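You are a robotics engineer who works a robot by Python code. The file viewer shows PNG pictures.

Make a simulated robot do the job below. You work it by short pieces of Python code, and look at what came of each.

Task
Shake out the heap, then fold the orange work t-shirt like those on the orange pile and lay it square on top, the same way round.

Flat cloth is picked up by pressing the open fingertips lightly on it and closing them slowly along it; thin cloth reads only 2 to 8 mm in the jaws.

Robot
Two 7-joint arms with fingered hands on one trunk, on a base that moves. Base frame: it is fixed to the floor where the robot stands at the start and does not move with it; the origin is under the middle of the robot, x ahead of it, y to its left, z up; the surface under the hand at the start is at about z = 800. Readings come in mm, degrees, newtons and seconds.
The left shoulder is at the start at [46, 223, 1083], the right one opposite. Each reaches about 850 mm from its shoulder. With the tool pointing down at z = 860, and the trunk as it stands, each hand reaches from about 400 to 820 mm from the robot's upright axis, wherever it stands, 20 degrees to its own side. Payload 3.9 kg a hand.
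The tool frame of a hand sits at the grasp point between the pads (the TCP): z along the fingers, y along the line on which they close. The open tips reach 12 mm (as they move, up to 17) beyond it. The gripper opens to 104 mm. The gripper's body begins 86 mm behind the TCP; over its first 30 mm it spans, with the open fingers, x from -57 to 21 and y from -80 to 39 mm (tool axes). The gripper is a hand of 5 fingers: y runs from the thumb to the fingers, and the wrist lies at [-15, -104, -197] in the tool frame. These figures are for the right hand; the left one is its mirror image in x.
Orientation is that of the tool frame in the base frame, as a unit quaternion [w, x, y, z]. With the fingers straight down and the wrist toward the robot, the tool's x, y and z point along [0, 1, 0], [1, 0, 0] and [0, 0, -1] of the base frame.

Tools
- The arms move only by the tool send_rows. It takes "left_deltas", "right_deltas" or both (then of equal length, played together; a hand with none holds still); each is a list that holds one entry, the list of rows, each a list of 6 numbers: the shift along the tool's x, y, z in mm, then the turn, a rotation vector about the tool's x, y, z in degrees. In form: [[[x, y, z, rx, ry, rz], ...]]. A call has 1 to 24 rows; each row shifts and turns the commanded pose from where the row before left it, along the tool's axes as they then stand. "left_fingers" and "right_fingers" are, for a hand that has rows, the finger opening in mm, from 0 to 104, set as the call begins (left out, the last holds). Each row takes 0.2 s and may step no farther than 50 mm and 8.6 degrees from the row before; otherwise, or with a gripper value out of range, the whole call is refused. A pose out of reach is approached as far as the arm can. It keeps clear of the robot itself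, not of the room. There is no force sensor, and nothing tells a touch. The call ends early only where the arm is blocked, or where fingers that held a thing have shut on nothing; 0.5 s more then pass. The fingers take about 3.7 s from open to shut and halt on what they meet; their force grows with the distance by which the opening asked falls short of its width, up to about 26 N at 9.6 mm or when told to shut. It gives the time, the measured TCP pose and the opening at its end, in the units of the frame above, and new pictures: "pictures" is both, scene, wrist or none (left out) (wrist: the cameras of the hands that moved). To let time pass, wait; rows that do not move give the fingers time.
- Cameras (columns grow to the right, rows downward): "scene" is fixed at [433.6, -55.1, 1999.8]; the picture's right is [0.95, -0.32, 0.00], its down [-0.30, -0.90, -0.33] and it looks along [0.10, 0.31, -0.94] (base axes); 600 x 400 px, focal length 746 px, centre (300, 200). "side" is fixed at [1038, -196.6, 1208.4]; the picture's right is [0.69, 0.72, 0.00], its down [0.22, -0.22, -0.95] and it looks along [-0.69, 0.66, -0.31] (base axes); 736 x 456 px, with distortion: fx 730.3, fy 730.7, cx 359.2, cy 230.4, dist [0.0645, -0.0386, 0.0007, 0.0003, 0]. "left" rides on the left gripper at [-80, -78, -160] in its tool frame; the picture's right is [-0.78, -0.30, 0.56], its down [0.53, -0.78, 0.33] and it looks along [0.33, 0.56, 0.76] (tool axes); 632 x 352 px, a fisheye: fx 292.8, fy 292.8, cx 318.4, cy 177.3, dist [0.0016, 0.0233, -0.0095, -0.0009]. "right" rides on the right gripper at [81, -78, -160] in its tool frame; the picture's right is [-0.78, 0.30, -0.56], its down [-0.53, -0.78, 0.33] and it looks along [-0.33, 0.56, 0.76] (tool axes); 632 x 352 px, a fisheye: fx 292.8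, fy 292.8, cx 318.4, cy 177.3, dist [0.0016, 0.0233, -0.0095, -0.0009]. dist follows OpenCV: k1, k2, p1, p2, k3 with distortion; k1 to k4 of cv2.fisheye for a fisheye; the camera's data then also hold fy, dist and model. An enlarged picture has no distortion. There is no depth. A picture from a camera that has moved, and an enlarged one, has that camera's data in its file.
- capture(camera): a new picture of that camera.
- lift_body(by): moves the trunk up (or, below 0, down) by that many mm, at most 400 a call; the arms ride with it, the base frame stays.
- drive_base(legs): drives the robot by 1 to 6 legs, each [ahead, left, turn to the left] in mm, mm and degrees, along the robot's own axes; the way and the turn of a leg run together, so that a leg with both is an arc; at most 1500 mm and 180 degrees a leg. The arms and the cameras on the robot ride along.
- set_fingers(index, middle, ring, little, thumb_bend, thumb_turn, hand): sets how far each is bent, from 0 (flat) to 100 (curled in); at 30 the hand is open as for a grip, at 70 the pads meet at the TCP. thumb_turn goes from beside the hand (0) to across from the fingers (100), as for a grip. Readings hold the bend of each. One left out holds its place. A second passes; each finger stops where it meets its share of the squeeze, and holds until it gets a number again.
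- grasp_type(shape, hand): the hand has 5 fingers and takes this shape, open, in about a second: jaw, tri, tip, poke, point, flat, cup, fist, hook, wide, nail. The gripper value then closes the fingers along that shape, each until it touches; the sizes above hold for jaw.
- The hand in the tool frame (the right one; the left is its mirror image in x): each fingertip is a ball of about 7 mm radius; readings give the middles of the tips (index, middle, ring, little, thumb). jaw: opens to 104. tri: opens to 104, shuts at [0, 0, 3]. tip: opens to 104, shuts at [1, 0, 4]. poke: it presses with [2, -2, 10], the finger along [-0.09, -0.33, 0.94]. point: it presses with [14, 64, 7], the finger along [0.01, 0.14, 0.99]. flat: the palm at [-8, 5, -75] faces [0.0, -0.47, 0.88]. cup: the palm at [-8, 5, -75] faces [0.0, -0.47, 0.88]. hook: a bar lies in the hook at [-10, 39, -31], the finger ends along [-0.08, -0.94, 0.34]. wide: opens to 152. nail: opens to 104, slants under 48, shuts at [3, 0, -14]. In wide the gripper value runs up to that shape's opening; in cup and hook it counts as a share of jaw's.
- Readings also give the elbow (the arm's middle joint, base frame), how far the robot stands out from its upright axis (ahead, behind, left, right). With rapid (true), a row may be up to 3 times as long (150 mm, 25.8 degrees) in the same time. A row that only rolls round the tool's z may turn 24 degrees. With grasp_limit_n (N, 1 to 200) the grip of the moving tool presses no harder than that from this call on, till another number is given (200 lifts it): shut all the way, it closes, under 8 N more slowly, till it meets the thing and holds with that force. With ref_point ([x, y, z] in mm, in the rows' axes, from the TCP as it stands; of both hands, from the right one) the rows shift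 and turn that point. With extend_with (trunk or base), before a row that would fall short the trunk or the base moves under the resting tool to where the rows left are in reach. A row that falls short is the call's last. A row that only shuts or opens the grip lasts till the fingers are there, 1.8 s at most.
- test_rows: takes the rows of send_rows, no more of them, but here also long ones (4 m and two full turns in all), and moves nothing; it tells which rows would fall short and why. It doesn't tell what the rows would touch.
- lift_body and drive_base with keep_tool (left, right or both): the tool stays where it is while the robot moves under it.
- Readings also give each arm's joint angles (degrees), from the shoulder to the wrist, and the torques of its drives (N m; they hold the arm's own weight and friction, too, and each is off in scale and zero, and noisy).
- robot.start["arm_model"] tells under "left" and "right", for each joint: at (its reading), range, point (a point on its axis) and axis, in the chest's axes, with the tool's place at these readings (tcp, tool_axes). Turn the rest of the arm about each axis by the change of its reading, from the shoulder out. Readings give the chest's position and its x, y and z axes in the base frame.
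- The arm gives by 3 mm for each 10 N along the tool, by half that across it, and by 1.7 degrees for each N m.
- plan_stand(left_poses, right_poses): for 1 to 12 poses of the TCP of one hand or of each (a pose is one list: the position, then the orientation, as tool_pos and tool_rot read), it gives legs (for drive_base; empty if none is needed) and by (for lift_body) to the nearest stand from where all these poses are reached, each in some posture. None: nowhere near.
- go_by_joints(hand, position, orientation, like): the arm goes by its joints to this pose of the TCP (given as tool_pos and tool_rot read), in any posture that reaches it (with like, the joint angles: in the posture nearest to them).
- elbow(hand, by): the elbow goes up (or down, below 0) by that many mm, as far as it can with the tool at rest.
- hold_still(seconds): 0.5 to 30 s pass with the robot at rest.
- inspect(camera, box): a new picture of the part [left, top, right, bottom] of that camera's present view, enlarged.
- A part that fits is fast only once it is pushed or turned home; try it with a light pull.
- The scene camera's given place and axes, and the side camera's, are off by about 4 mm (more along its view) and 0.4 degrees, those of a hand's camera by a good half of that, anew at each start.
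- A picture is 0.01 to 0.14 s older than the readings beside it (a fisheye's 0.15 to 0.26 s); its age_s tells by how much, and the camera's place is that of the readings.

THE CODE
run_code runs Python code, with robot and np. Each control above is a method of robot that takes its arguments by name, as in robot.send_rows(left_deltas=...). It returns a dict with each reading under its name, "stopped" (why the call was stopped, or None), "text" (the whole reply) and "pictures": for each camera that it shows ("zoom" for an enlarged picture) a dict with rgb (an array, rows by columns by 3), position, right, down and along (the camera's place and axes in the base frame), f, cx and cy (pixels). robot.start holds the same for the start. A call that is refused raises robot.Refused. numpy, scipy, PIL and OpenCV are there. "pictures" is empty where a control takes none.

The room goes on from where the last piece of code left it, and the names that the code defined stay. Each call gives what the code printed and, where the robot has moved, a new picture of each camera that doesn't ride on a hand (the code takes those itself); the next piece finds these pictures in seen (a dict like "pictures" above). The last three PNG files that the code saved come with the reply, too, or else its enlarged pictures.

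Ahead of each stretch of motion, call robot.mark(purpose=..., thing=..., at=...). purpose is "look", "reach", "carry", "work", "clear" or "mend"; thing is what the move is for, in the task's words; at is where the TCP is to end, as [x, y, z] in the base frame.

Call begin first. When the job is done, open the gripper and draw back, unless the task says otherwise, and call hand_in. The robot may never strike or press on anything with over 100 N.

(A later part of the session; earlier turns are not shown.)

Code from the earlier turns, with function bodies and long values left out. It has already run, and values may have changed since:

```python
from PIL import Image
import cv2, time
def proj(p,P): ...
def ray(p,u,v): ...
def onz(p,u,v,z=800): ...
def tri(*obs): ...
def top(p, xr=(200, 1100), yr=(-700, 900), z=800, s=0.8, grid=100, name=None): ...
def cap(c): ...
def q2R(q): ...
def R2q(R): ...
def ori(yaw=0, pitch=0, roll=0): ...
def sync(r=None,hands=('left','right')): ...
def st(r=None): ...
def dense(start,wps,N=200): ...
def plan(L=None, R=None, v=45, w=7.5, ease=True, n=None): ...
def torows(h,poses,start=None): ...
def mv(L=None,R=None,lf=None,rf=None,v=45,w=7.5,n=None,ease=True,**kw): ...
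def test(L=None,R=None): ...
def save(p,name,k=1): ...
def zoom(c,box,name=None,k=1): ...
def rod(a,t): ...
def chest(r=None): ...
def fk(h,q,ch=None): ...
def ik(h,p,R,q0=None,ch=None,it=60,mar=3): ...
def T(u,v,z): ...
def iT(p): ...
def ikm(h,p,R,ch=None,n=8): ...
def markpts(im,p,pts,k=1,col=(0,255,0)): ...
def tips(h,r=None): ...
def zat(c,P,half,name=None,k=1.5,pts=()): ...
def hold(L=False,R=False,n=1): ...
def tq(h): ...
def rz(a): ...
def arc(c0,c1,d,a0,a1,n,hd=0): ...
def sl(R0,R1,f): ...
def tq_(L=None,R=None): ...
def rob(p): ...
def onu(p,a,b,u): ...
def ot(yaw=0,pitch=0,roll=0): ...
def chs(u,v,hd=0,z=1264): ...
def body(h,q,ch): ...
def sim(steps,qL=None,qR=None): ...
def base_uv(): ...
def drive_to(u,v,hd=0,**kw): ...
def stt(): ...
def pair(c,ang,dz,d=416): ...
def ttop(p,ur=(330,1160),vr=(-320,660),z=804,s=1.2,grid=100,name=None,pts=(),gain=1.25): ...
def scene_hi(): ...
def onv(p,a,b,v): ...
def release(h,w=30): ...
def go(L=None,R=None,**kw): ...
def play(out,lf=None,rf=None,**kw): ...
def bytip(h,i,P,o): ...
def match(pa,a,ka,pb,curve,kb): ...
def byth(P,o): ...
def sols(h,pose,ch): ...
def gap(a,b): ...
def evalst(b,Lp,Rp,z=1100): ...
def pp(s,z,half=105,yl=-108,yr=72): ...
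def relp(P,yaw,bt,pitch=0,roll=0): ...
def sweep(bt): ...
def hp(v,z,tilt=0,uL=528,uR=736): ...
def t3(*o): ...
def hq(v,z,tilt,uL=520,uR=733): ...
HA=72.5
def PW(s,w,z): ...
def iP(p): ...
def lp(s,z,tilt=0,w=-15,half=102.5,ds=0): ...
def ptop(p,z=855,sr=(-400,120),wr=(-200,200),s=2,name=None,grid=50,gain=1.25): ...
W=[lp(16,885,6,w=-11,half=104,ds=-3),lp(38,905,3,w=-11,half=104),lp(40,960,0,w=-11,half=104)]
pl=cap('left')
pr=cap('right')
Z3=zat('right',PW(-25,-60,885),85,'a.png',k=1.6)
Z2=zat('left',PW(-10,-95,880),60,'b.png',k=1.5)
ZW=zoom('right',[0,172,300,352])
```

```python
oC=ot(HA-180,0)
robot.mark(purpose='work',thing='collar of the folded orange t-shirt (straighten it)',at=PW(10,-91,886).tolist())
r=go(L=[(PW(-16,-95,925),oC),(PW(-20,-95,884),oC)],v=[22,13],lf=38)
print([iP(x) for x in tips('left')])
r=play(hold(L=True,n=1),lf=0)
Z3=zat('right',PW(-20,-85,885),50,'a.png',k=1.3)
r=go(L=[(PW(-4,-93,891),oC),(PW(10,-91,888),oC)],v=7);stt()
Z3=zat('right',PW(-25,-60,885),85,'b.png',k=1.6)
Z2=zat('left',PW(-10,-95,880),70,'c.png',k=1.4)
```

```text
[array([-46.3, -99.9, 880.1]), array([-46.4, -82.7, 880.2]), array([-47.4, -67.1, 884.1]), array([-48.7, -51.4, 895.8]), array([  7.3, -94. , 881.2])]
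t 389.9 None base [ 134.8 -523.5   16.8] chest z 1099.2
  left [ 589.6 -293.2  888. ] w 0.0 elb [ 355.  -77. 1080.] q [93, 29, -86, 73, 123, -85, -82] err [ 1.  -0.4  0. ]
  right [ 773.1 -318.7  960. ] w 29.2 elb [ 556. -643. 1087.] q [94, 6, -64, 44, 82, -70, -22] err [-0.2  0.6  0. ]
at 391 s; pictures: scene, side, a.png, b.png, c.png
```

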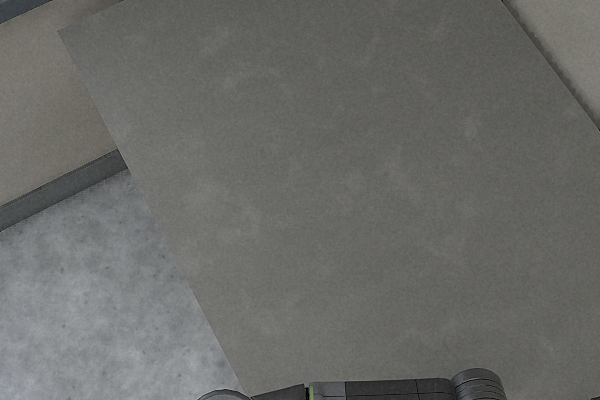

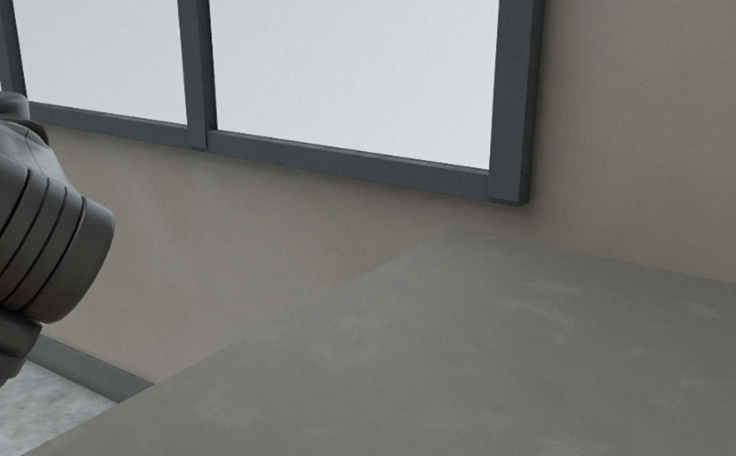

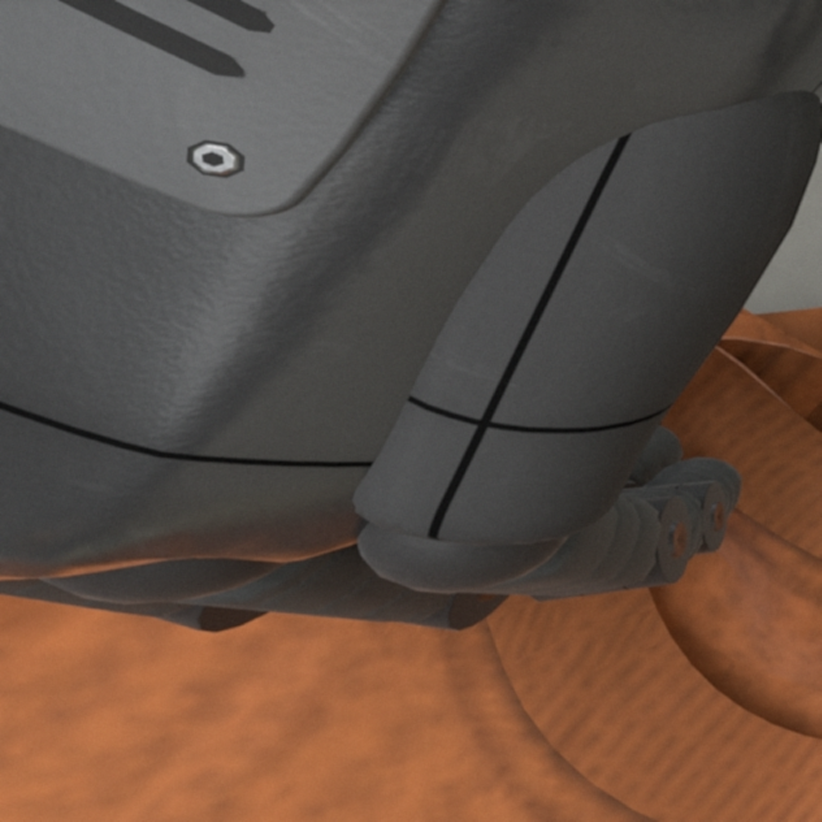

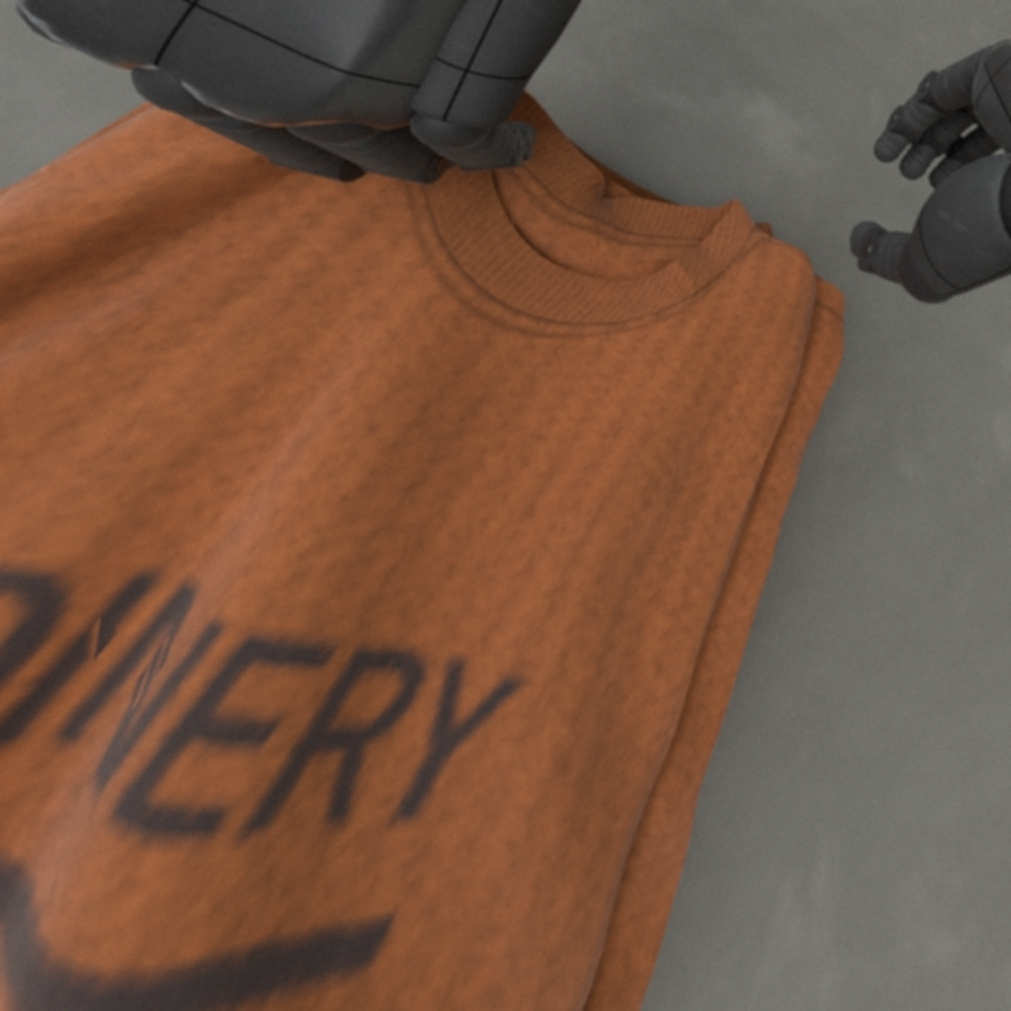

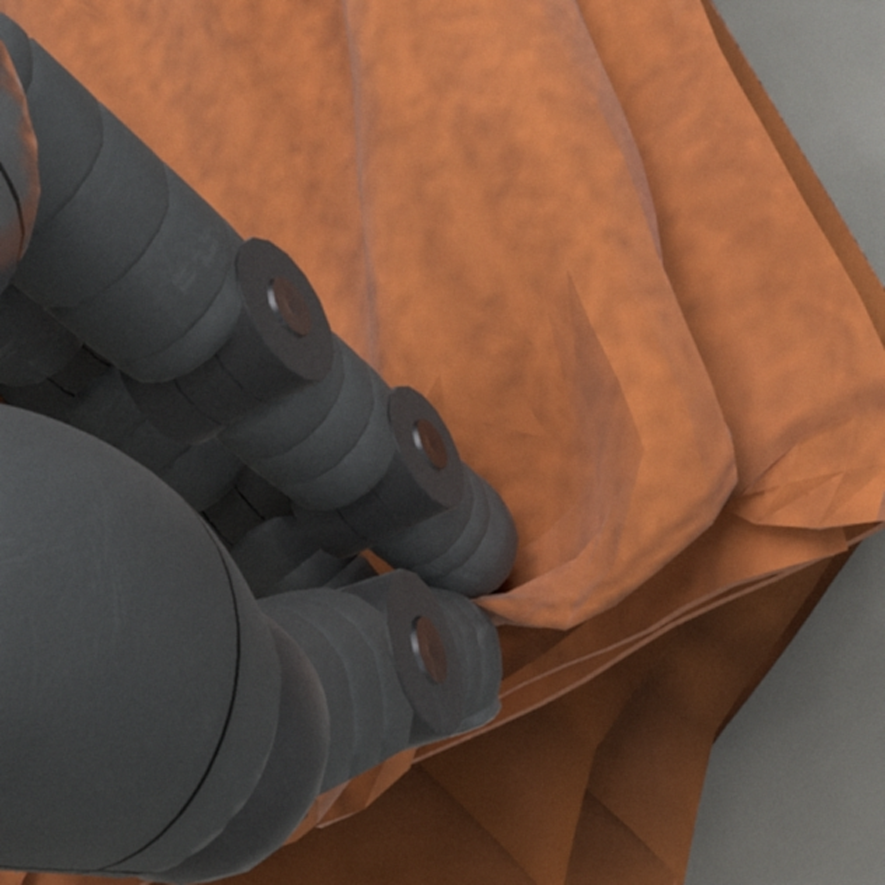

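```python
pl=cap('left');pr=cap('right')
Image.fromarray(np.hstack([ptop([pl,Z2],880,s=1.5),ptop([pr,Z3],882,s=1.5)])).save('a.png')
Z4=zat('left',PW(-190,-110,870),110,'b.png',k=1.5)
```

```text
at 395 s; pictures: a.png, b.png
```

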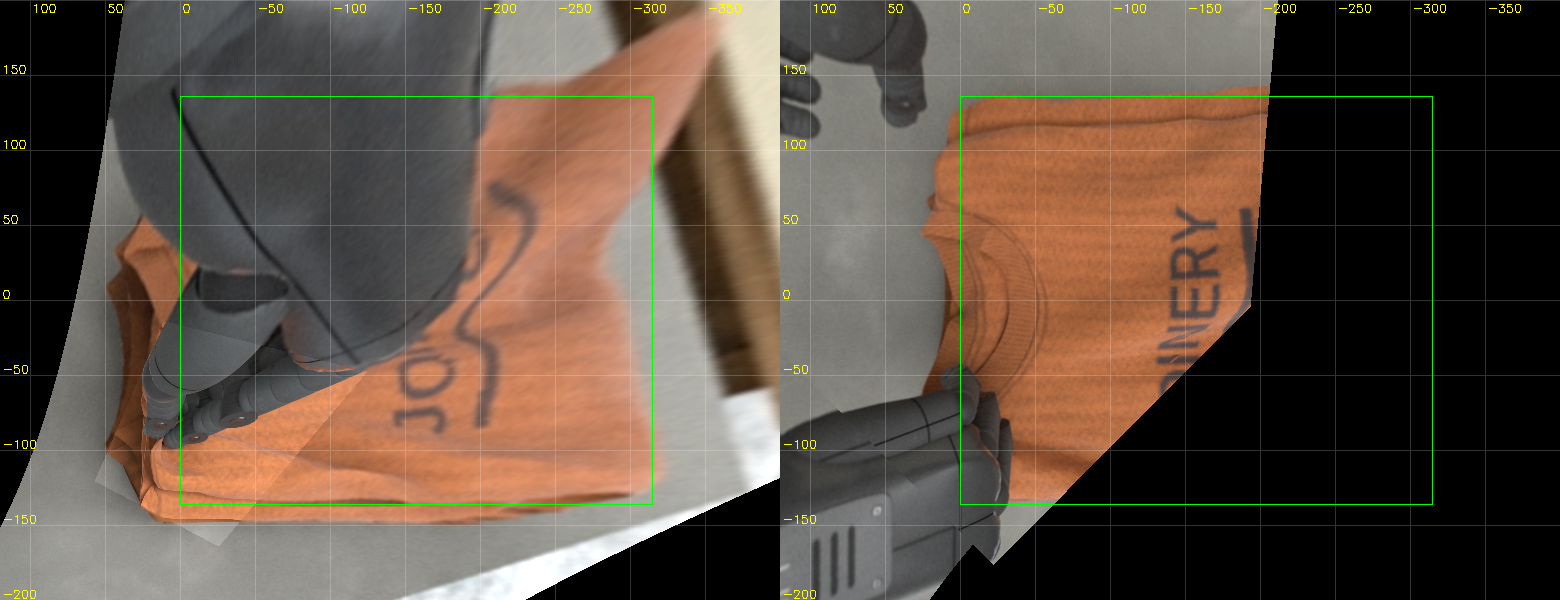

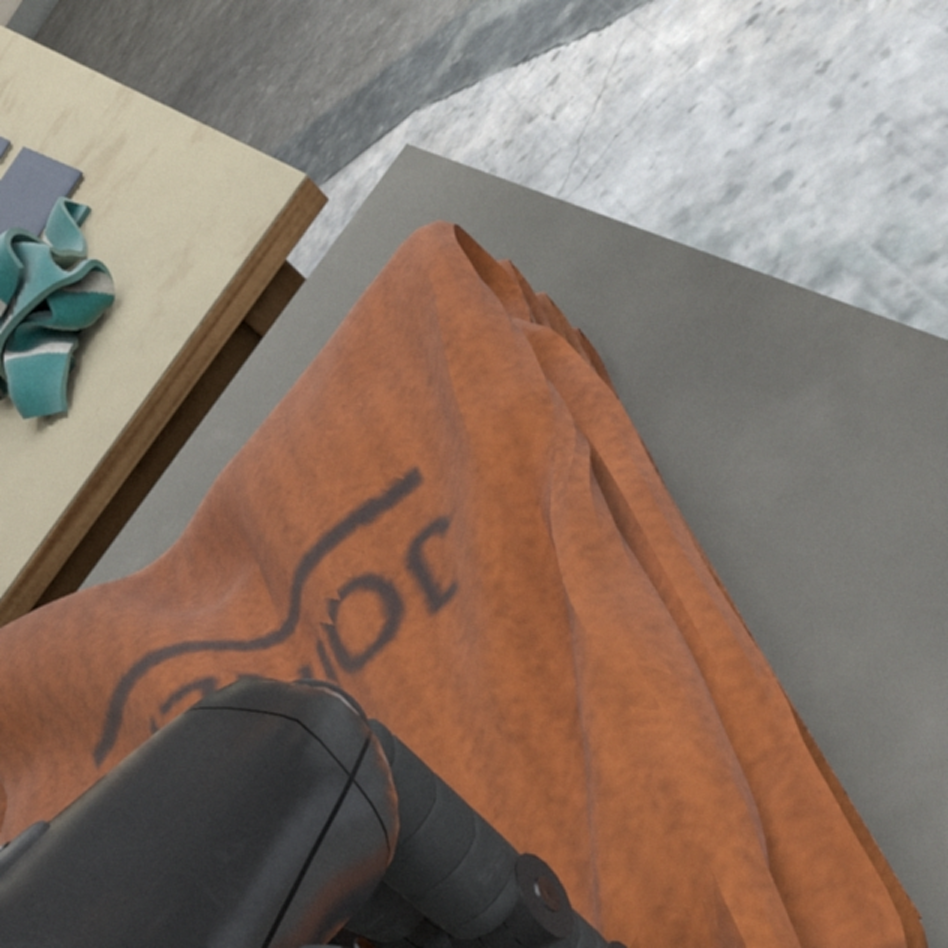

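```python
robot.mark(purpose='mend',thing='collar of the folded orange t-shirt (ease back)',at=PW(-6,-91,889).tolist())
r=go(L=[(PW(-6,-91,890),oC)],v=5);stt()
pl=cap('left');pr=cap('right')
Z3=zat('right',PW(-25,-60,885),85)
Image.fromarray(np.hstack([ptop([pl],880,s=1.5),ptop([pr,Z3],882,s=1.5)])).save('a.png')
Z4=zat('left',PW(-190,-40,870),130,'b.png',k=1.5)
```

```text
t 396.2 None base [ 134.8 -523.5   16.8] chest z 1100.2
  left [ 584.3 -308.3  890.2] w 0.0 elb [ 355.  -79. 1085.] q [94, 28, -87, 75, 124, -83, -79] err [ 0.5 -0.3  0.2]
  right [ 773.2 -318.6  959.6] w 29.2 elb [ 556. -643. 1088.] q [93, 6, -64, 44, 82, -70, -22] err [-0.1  0.7 -0.4]
at 397 s; pictures: scene, side, a.png, b.png
```

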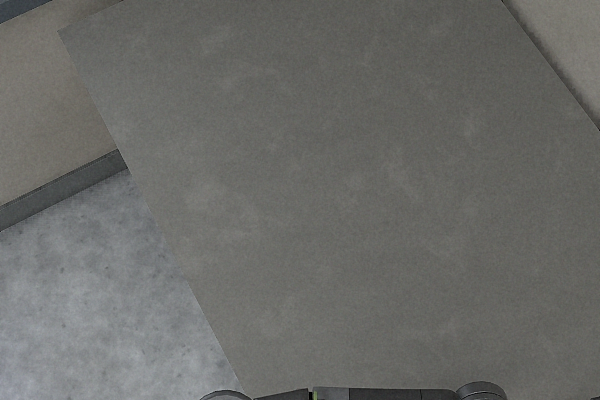

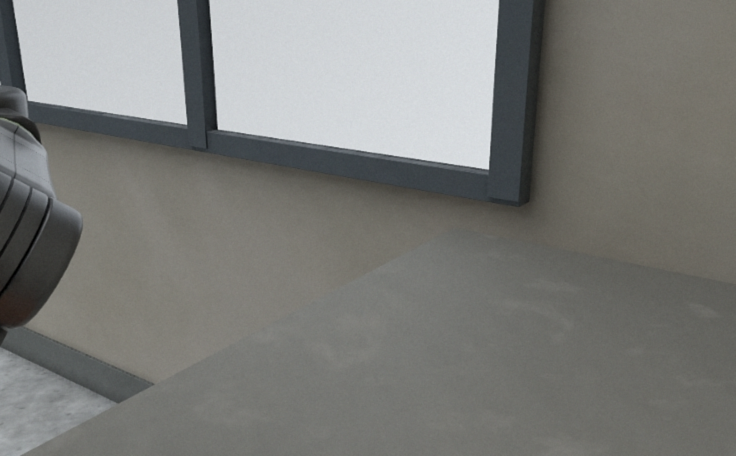

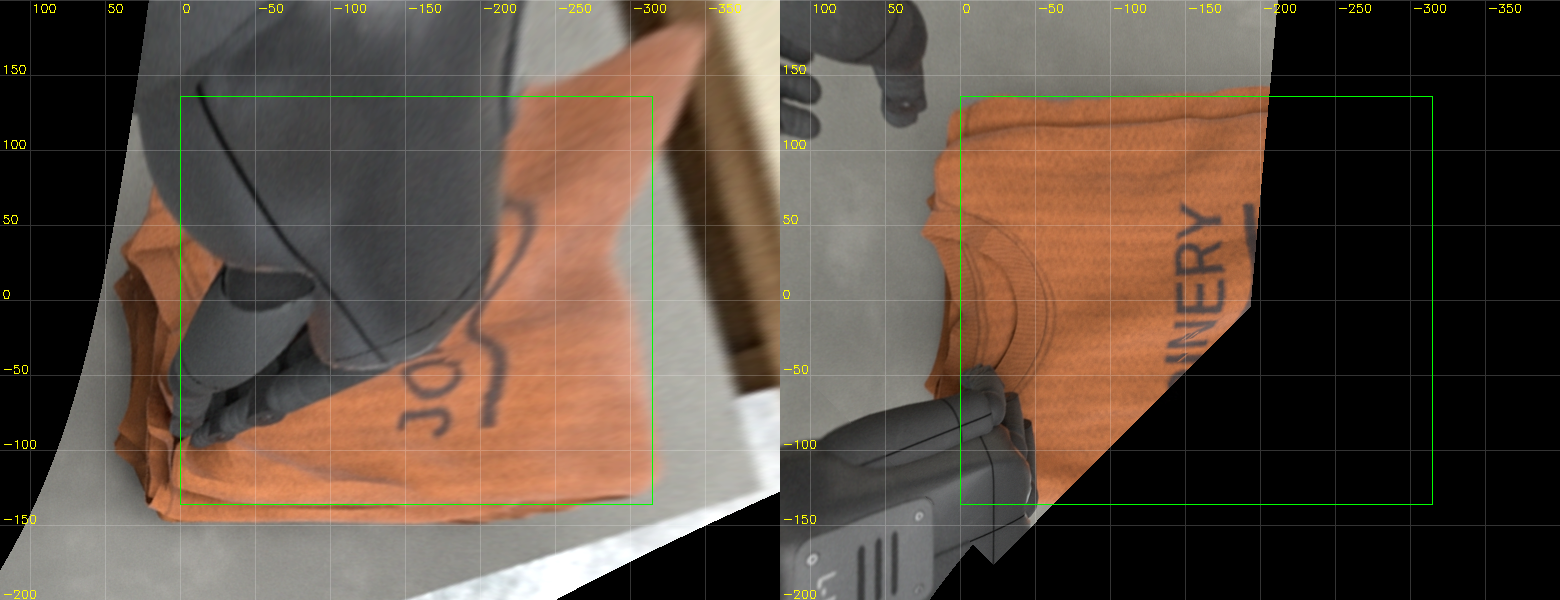

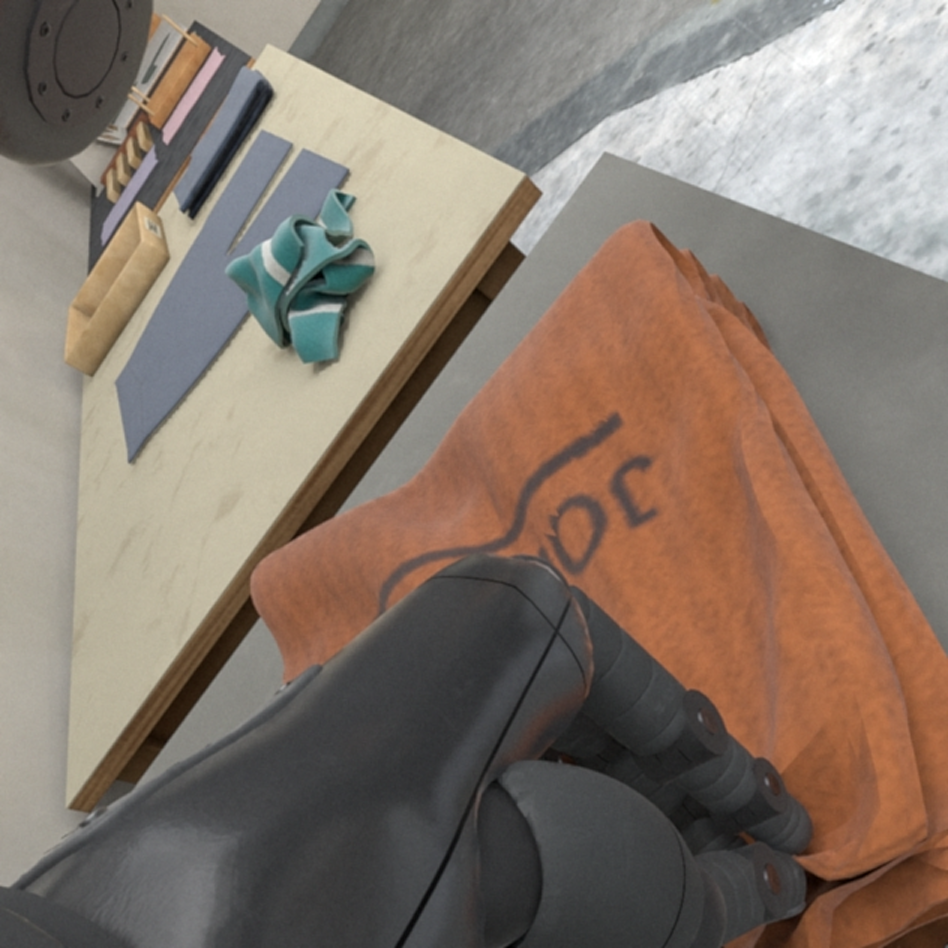

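```python
Zold=Z4
robot.mark(purpose='clear',thing='collar of the folded orange t-shirt',at=PW(70,-150,1010).tolist())
r=mv(L=[(PW(7,-91,890),oC)],n=6,ease=False,lf=30)
r=go(L=[(PW(24,-92,897),oC),(PW(44,-96,925),oC),(PW(70,-150,1010),oC)],v=[9,14,30])
robot.mark(purpose='mend',thing='far fold corner of the folded orange t-shirt (pat it down)',at=PW(-290,105,960).tolist())
r=go(R=[(PW(-80,95,1010),ot(HA-8,3)),(PW(-290,105,1020),ot(HA-20,8))],v=42);stt()
pl=cap('left');pr=cap('right')
Image.fromarray(np.vstack([cv2.resize(p['rgb'],None,fx=1.6,fy=1.6,interpolation=cv2.INTER_CUBIC) for p in (pl,pr)])).save('a.png')
Z3=zat('right',PW(-200,20,885),150,'b.png',k=1.6)
Z4=zat('left',PW(-170,0,880),110,'c.png',k=1.6)
```

```text
t 403.9 None base [ 134.8 -523.5   16.8] chest z 1101.1
  left [ 551.1 -218.7 1010.3] w 31.0 elb [ 313.  -40. 1135.] q [104, 38, -82, 74, 130, -99, -80] err [ 0.8 -0.9  0.3]
  right [ 684.9 -637.3 1019.7] w 29.5 elb [ 451. -971. 1073.] q [81, 68, -51, 110, 90, -70, 5] err [-0.6  0.2 -0.3]
at 404 s; pictures: scene, side, a.png, b.png, c.png
```

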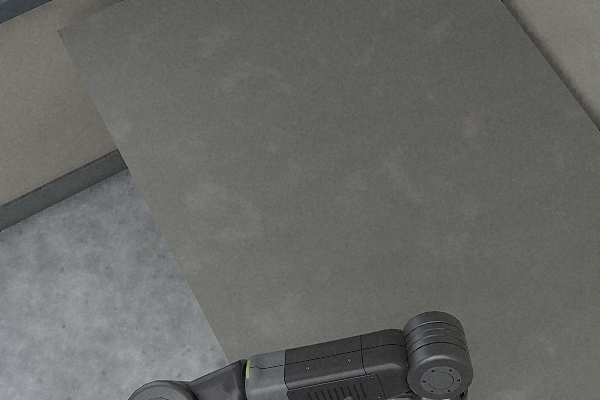

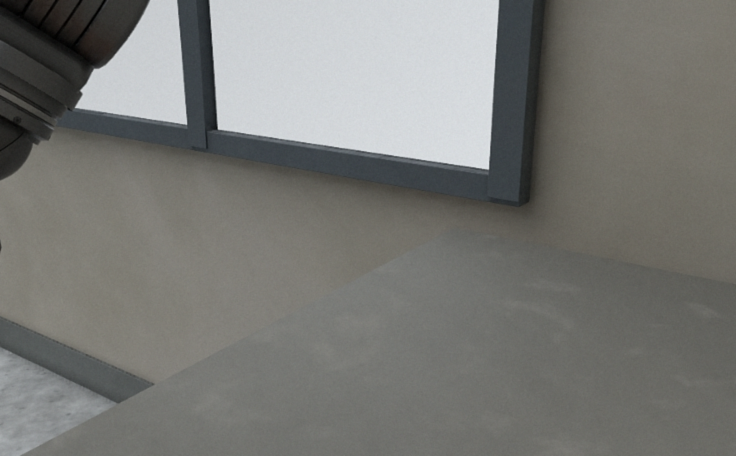

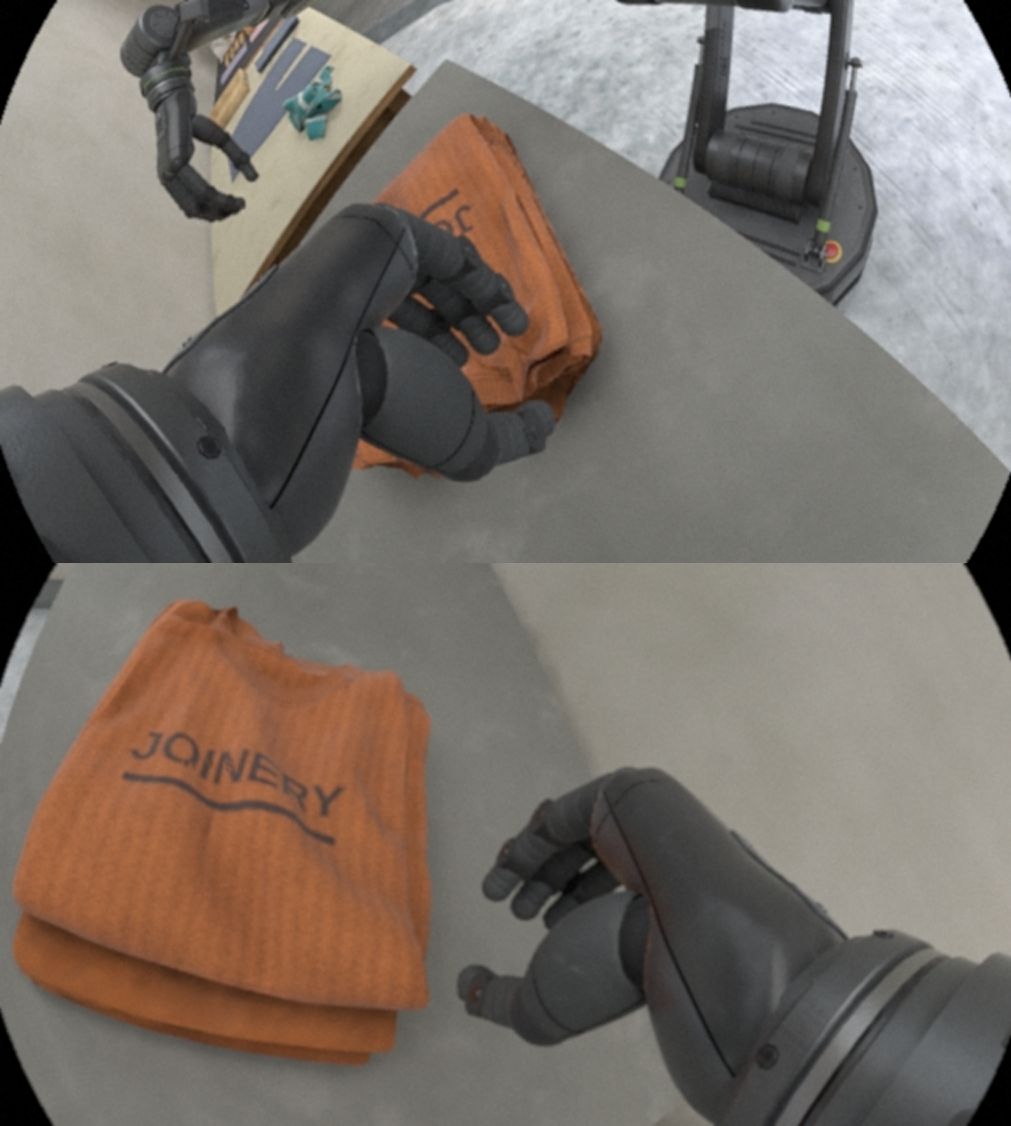

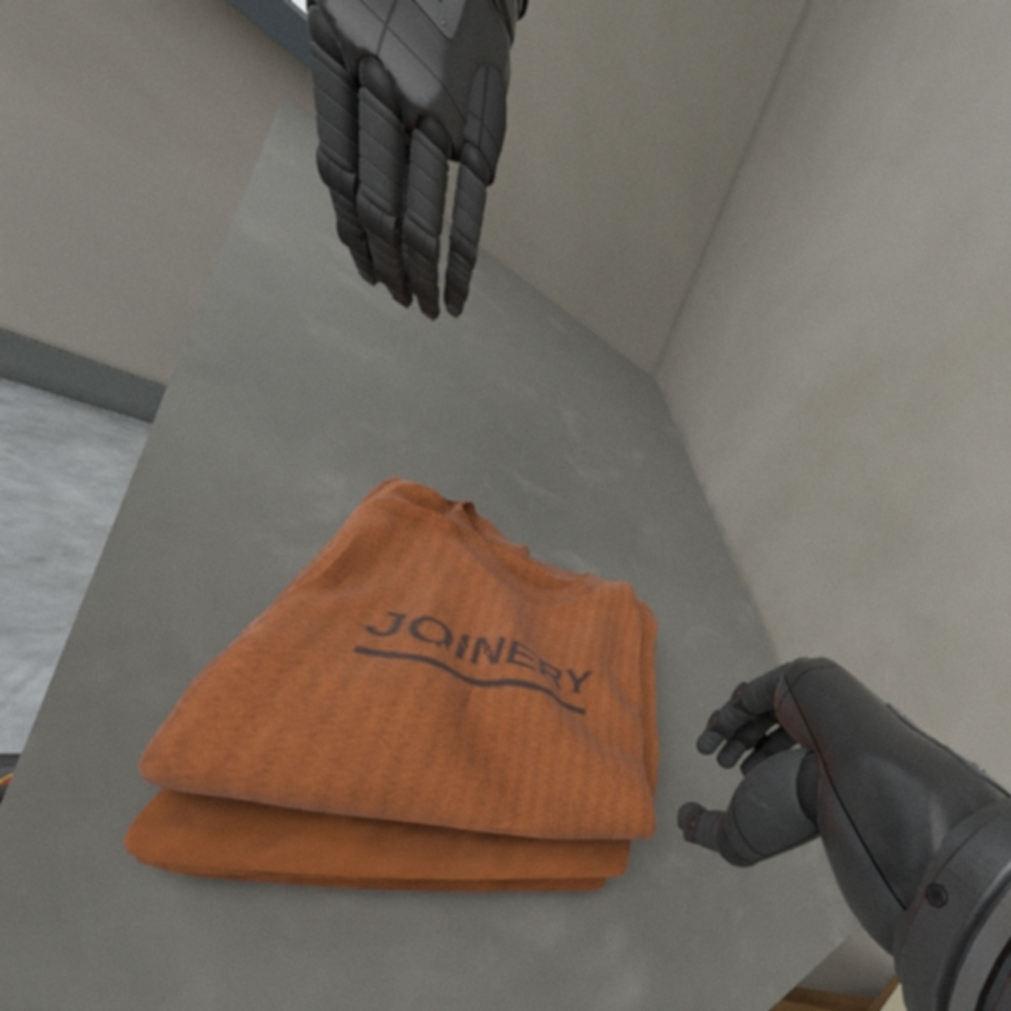

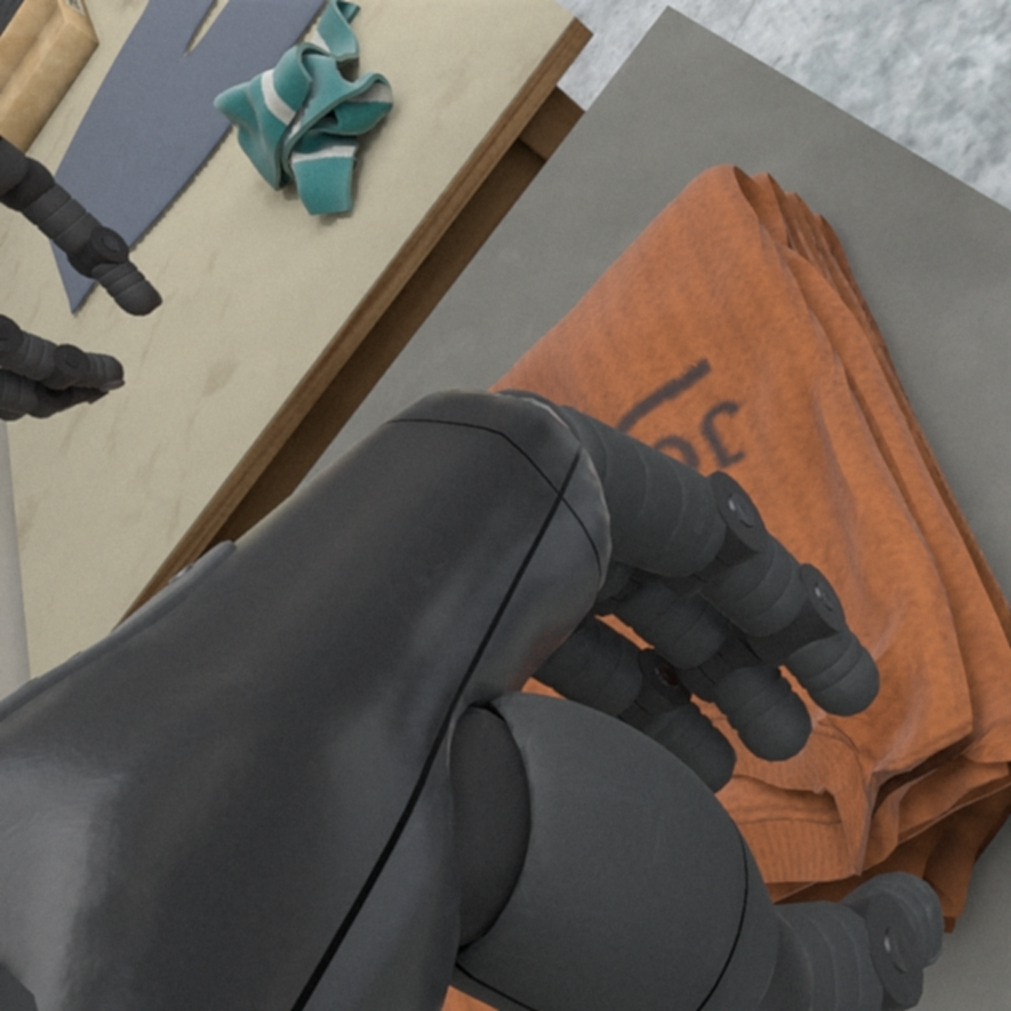

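```python
def tp(*o):
    X,e=tri(*o);return iP(X),e
print('far fold corner',tp((Z3,652/1.6,825/1.6),(Zold,254/1.5,580/1.5)))
print('near fold corner',tp((Z3,142/1.6,765/1.6),(Z4,735/1.6,168/1.6)))
print('pile near fold corner',tp((Z3,125/1.6,845/1.6),(Z4,765/1.6,175/1.6)))
print(iP(pr['position']))
Z5=zat('right',PW(-280,80,880),70,'c.png',k=1.4)
ptop(pr,880,s=2,name='a.png');ptop(pr,840,s=2,name='b.png')
```

```text
far fold corner (array([-287.9,  133.5,  897.6]), [3.8, 3.8])
near fold corner (array([-279.8, -134.2,  886.3]), [0.4, 0.4])
pile near fold corner (array([-310.3, -135.6,  852.5]), [0.9, 0.9])
[-357.3   -5.6 1167.4]
at 404 s; pictures: c.png, a.png, b.png
```

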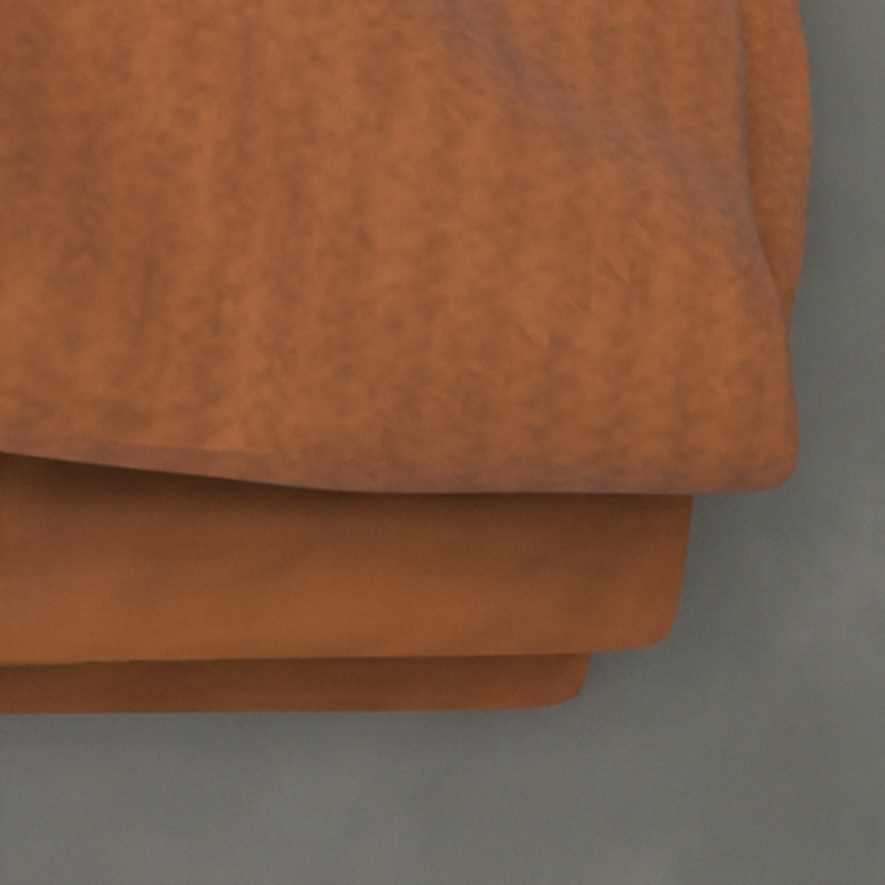

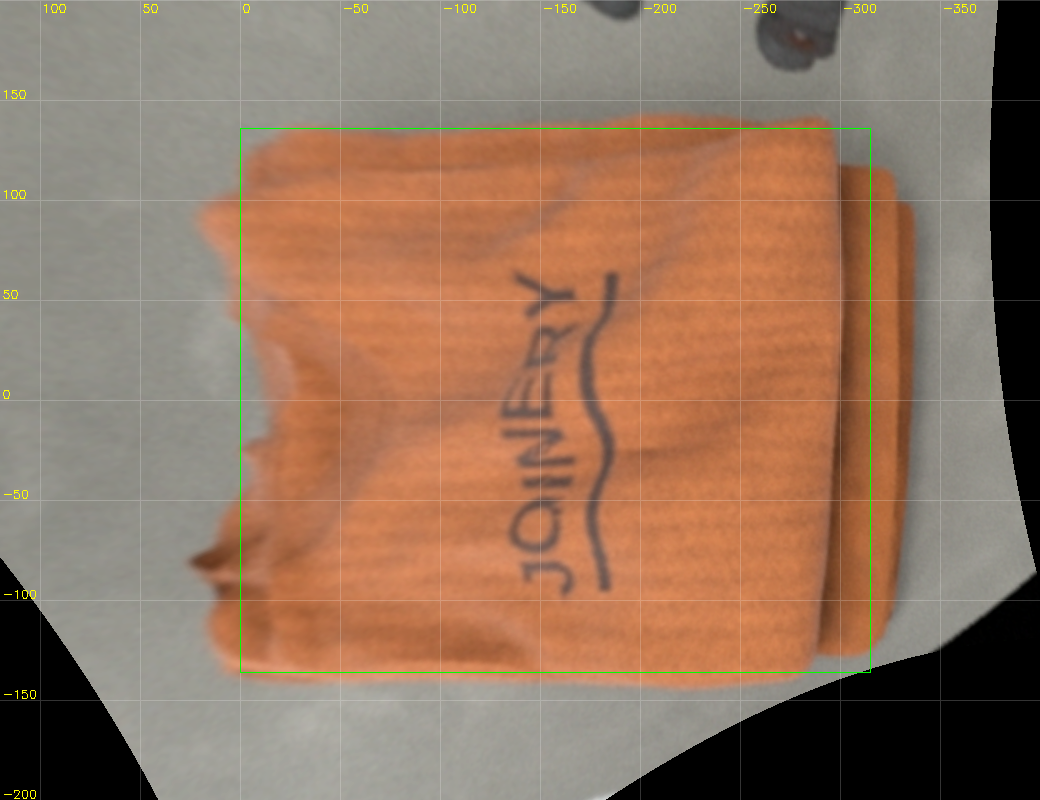

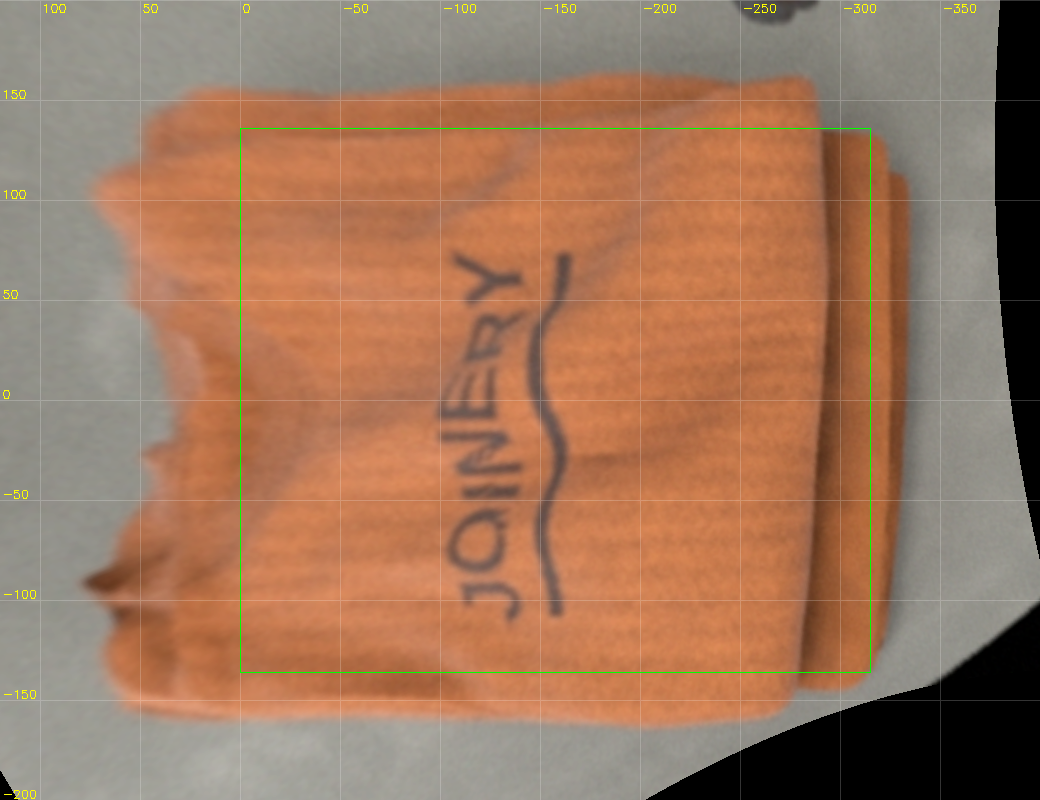

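```python
oF=ot(HA-90,0)
robot.mark(purpose='mend',thing='far fold corner of the folded orange t-shirt (pat it down)',at=PW(-268,58,866).tolist())
r=go(R=[(PW(-255,60,930),oF),(PW(-254,58,895),oF),(PW(-268,58,866),oF)],v=[30,14,8],w=8,rf=96)
print([iP(x) for x in tips('right')]);stt()
robot.mark(purpose='clear',thing='folded orange t-shirt on the orange pile',at=PW(-330,60,1060).tolist())
r=go(R=[(PW(-270,58,905),oF),(PW(-290,70,980),ot(HA-65,4)),(PW(-300,115,1070),ot(HA-25,6))],v=[12,32,40],w=8);stt()
pl=cap('left');pr=cap('right')
Z3=zat('right',PW(-180,10,885),125,'a.png',k=1.6)
ptop([pr,Z3],880,s=2,name='b.png')
Z4=zat('left',PW(-150,-60,880),110,'c.png',k=1.5)
```

```text
[array([-255.1,  110.8,  872. ]), array([-272.4,  113.1,  872.8]), array([-289.2,  112.8,  874.8]), array([-306. ,  111.7,  893.5]), array([-263.6,    1.9,  871.4])]
t 407.8 None base [ 134.7 -523.4   16.8] chest z 1101.2
  left [ 550.1 -216.6 1009.8] w 31.0 elb [ 313.  -42. 1135.] q [104, 38, -82, 74, 130, -100, -80] err [-0.6  0.9 -0.2]
  right [ 648.4 -597.6  874.4] w 94.3 elb [ 519. -885. 1051.] q [84, 49, -81, 124, 45, -103, 101] err [0.2 5.1 8.4]
t 411.0 None base [ 134.8 -523.5   16.8] chest z 1100.5
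  left [ 551.2 -218.8 1010.3] w 31.0 elb [ 313.  -40. 1135.] q [104, 38, -82, 74, 130, -100, -80] err [ 0.9 -1.   0.3]
  right [ 691.5 -649.2 1069.9] w 97.2 elb [ 458. -966. 1112.] q [99, 67, -63, 106, 93, -75, 9] err [-0.6  0.9 -0.1]
at 411 s; pictures: scene, side, a.png, b.png, c.png
```

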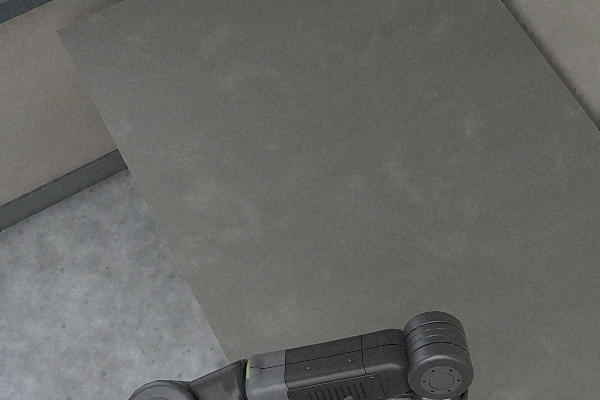

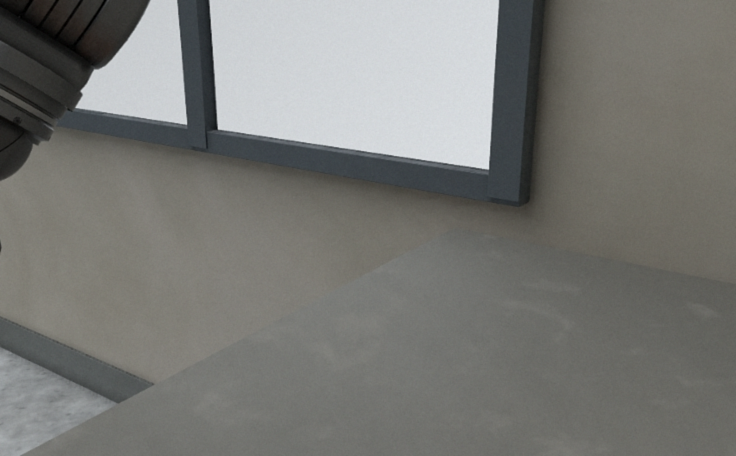

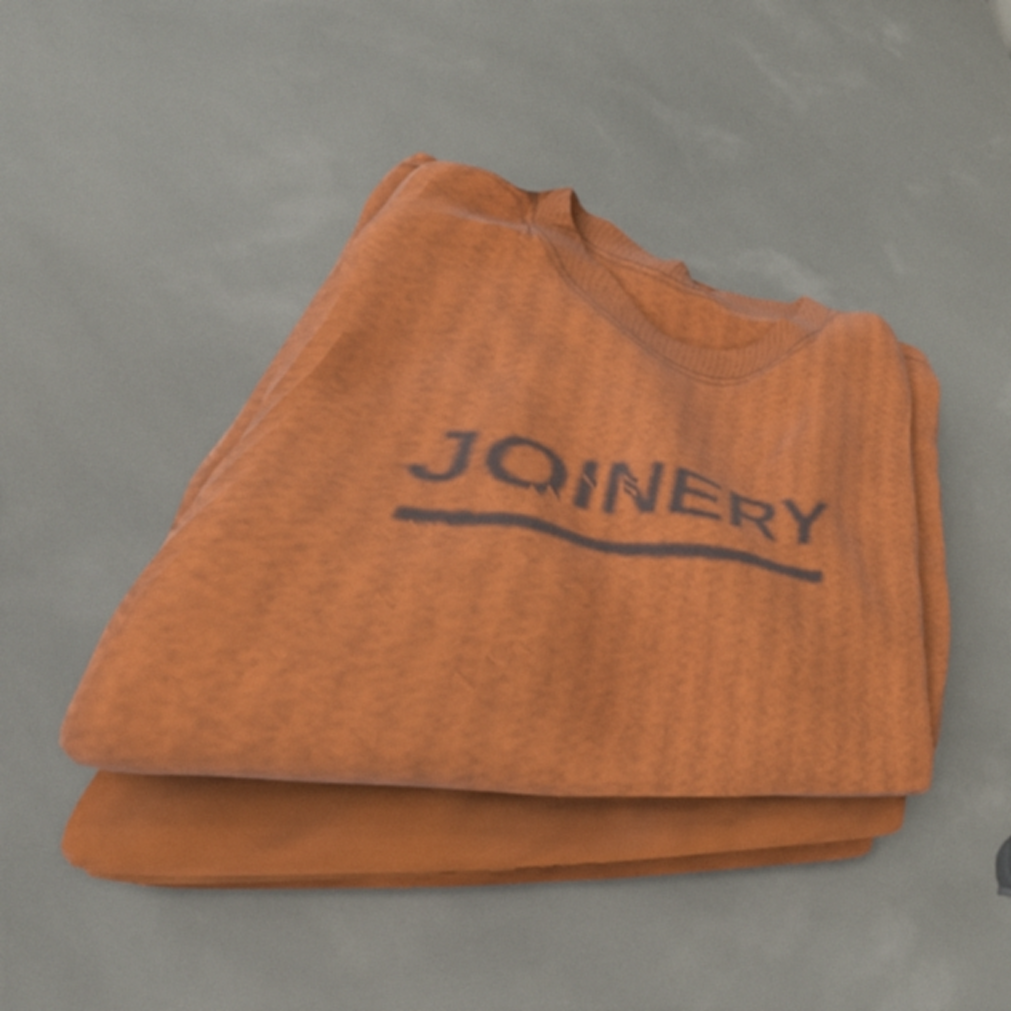

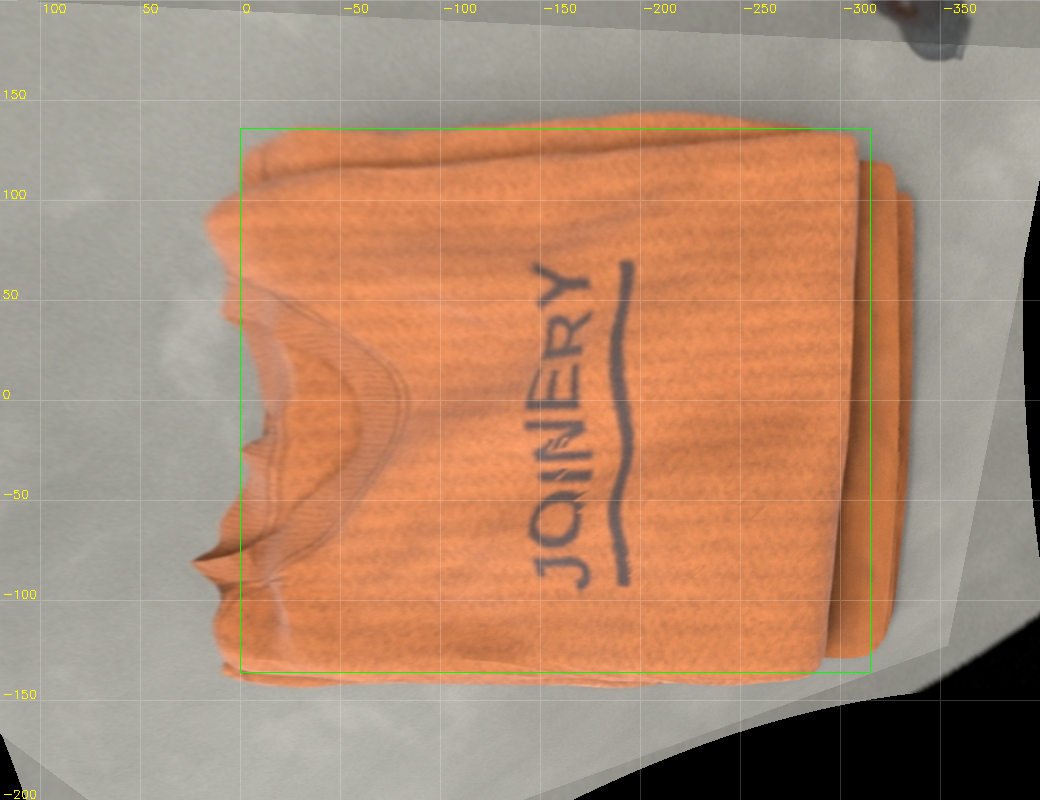

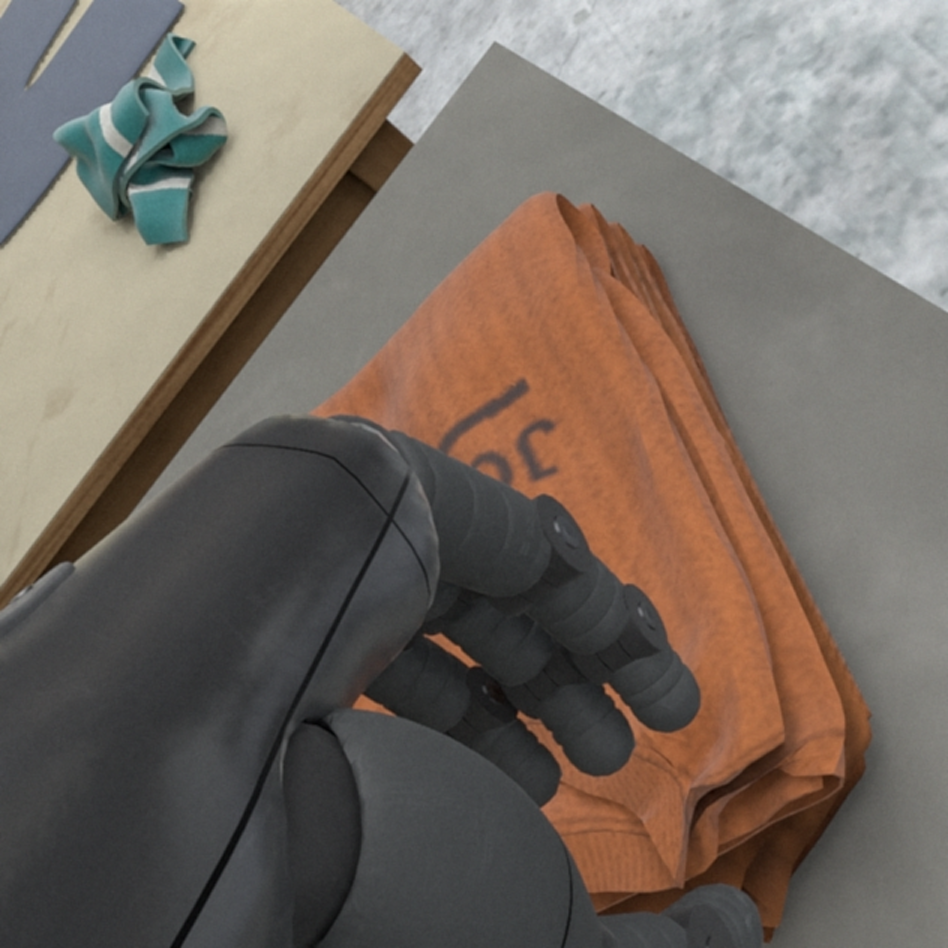

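```python
robot.mark(purpose='clear',thing='folded orange t-shirt on the orange pile',at=T(480,-170,1050).tolist())
r=go(L=[(T(485,-170,1050),ot(-85,0))],R=[(T(640,-720,1085),ot(HA-28,8))],v=12,lf=90);stt()
pr=cap('right');pl=cap('left')
Z3=zat('right',PW(-170,0,880),105,'a.png',k=1.6)
Z4=zat('left',PW(-120,-40,870),100,'b.png',k=1.5)
```

```text
t 413.9 None base [ 134.8 -523.5   16.8] chest z 1101.8
  left [ 485.3 -170.3 1050.1] w 90.0 elb [ 217.   11. 1144.] q [109, 57, -80, 91, 131, -92, -59] err [ 0.4 -0.3  0.1]
  right [ 639.4 -719.5 1084.4] w 97.2 elb [  384. -1017.  1111.] q [98, 83, -58, 115, 100, -75, 7] err [-0.7  0.4 -0.6]
at 414 s; pictures: scene, side, a.png, b.png
```

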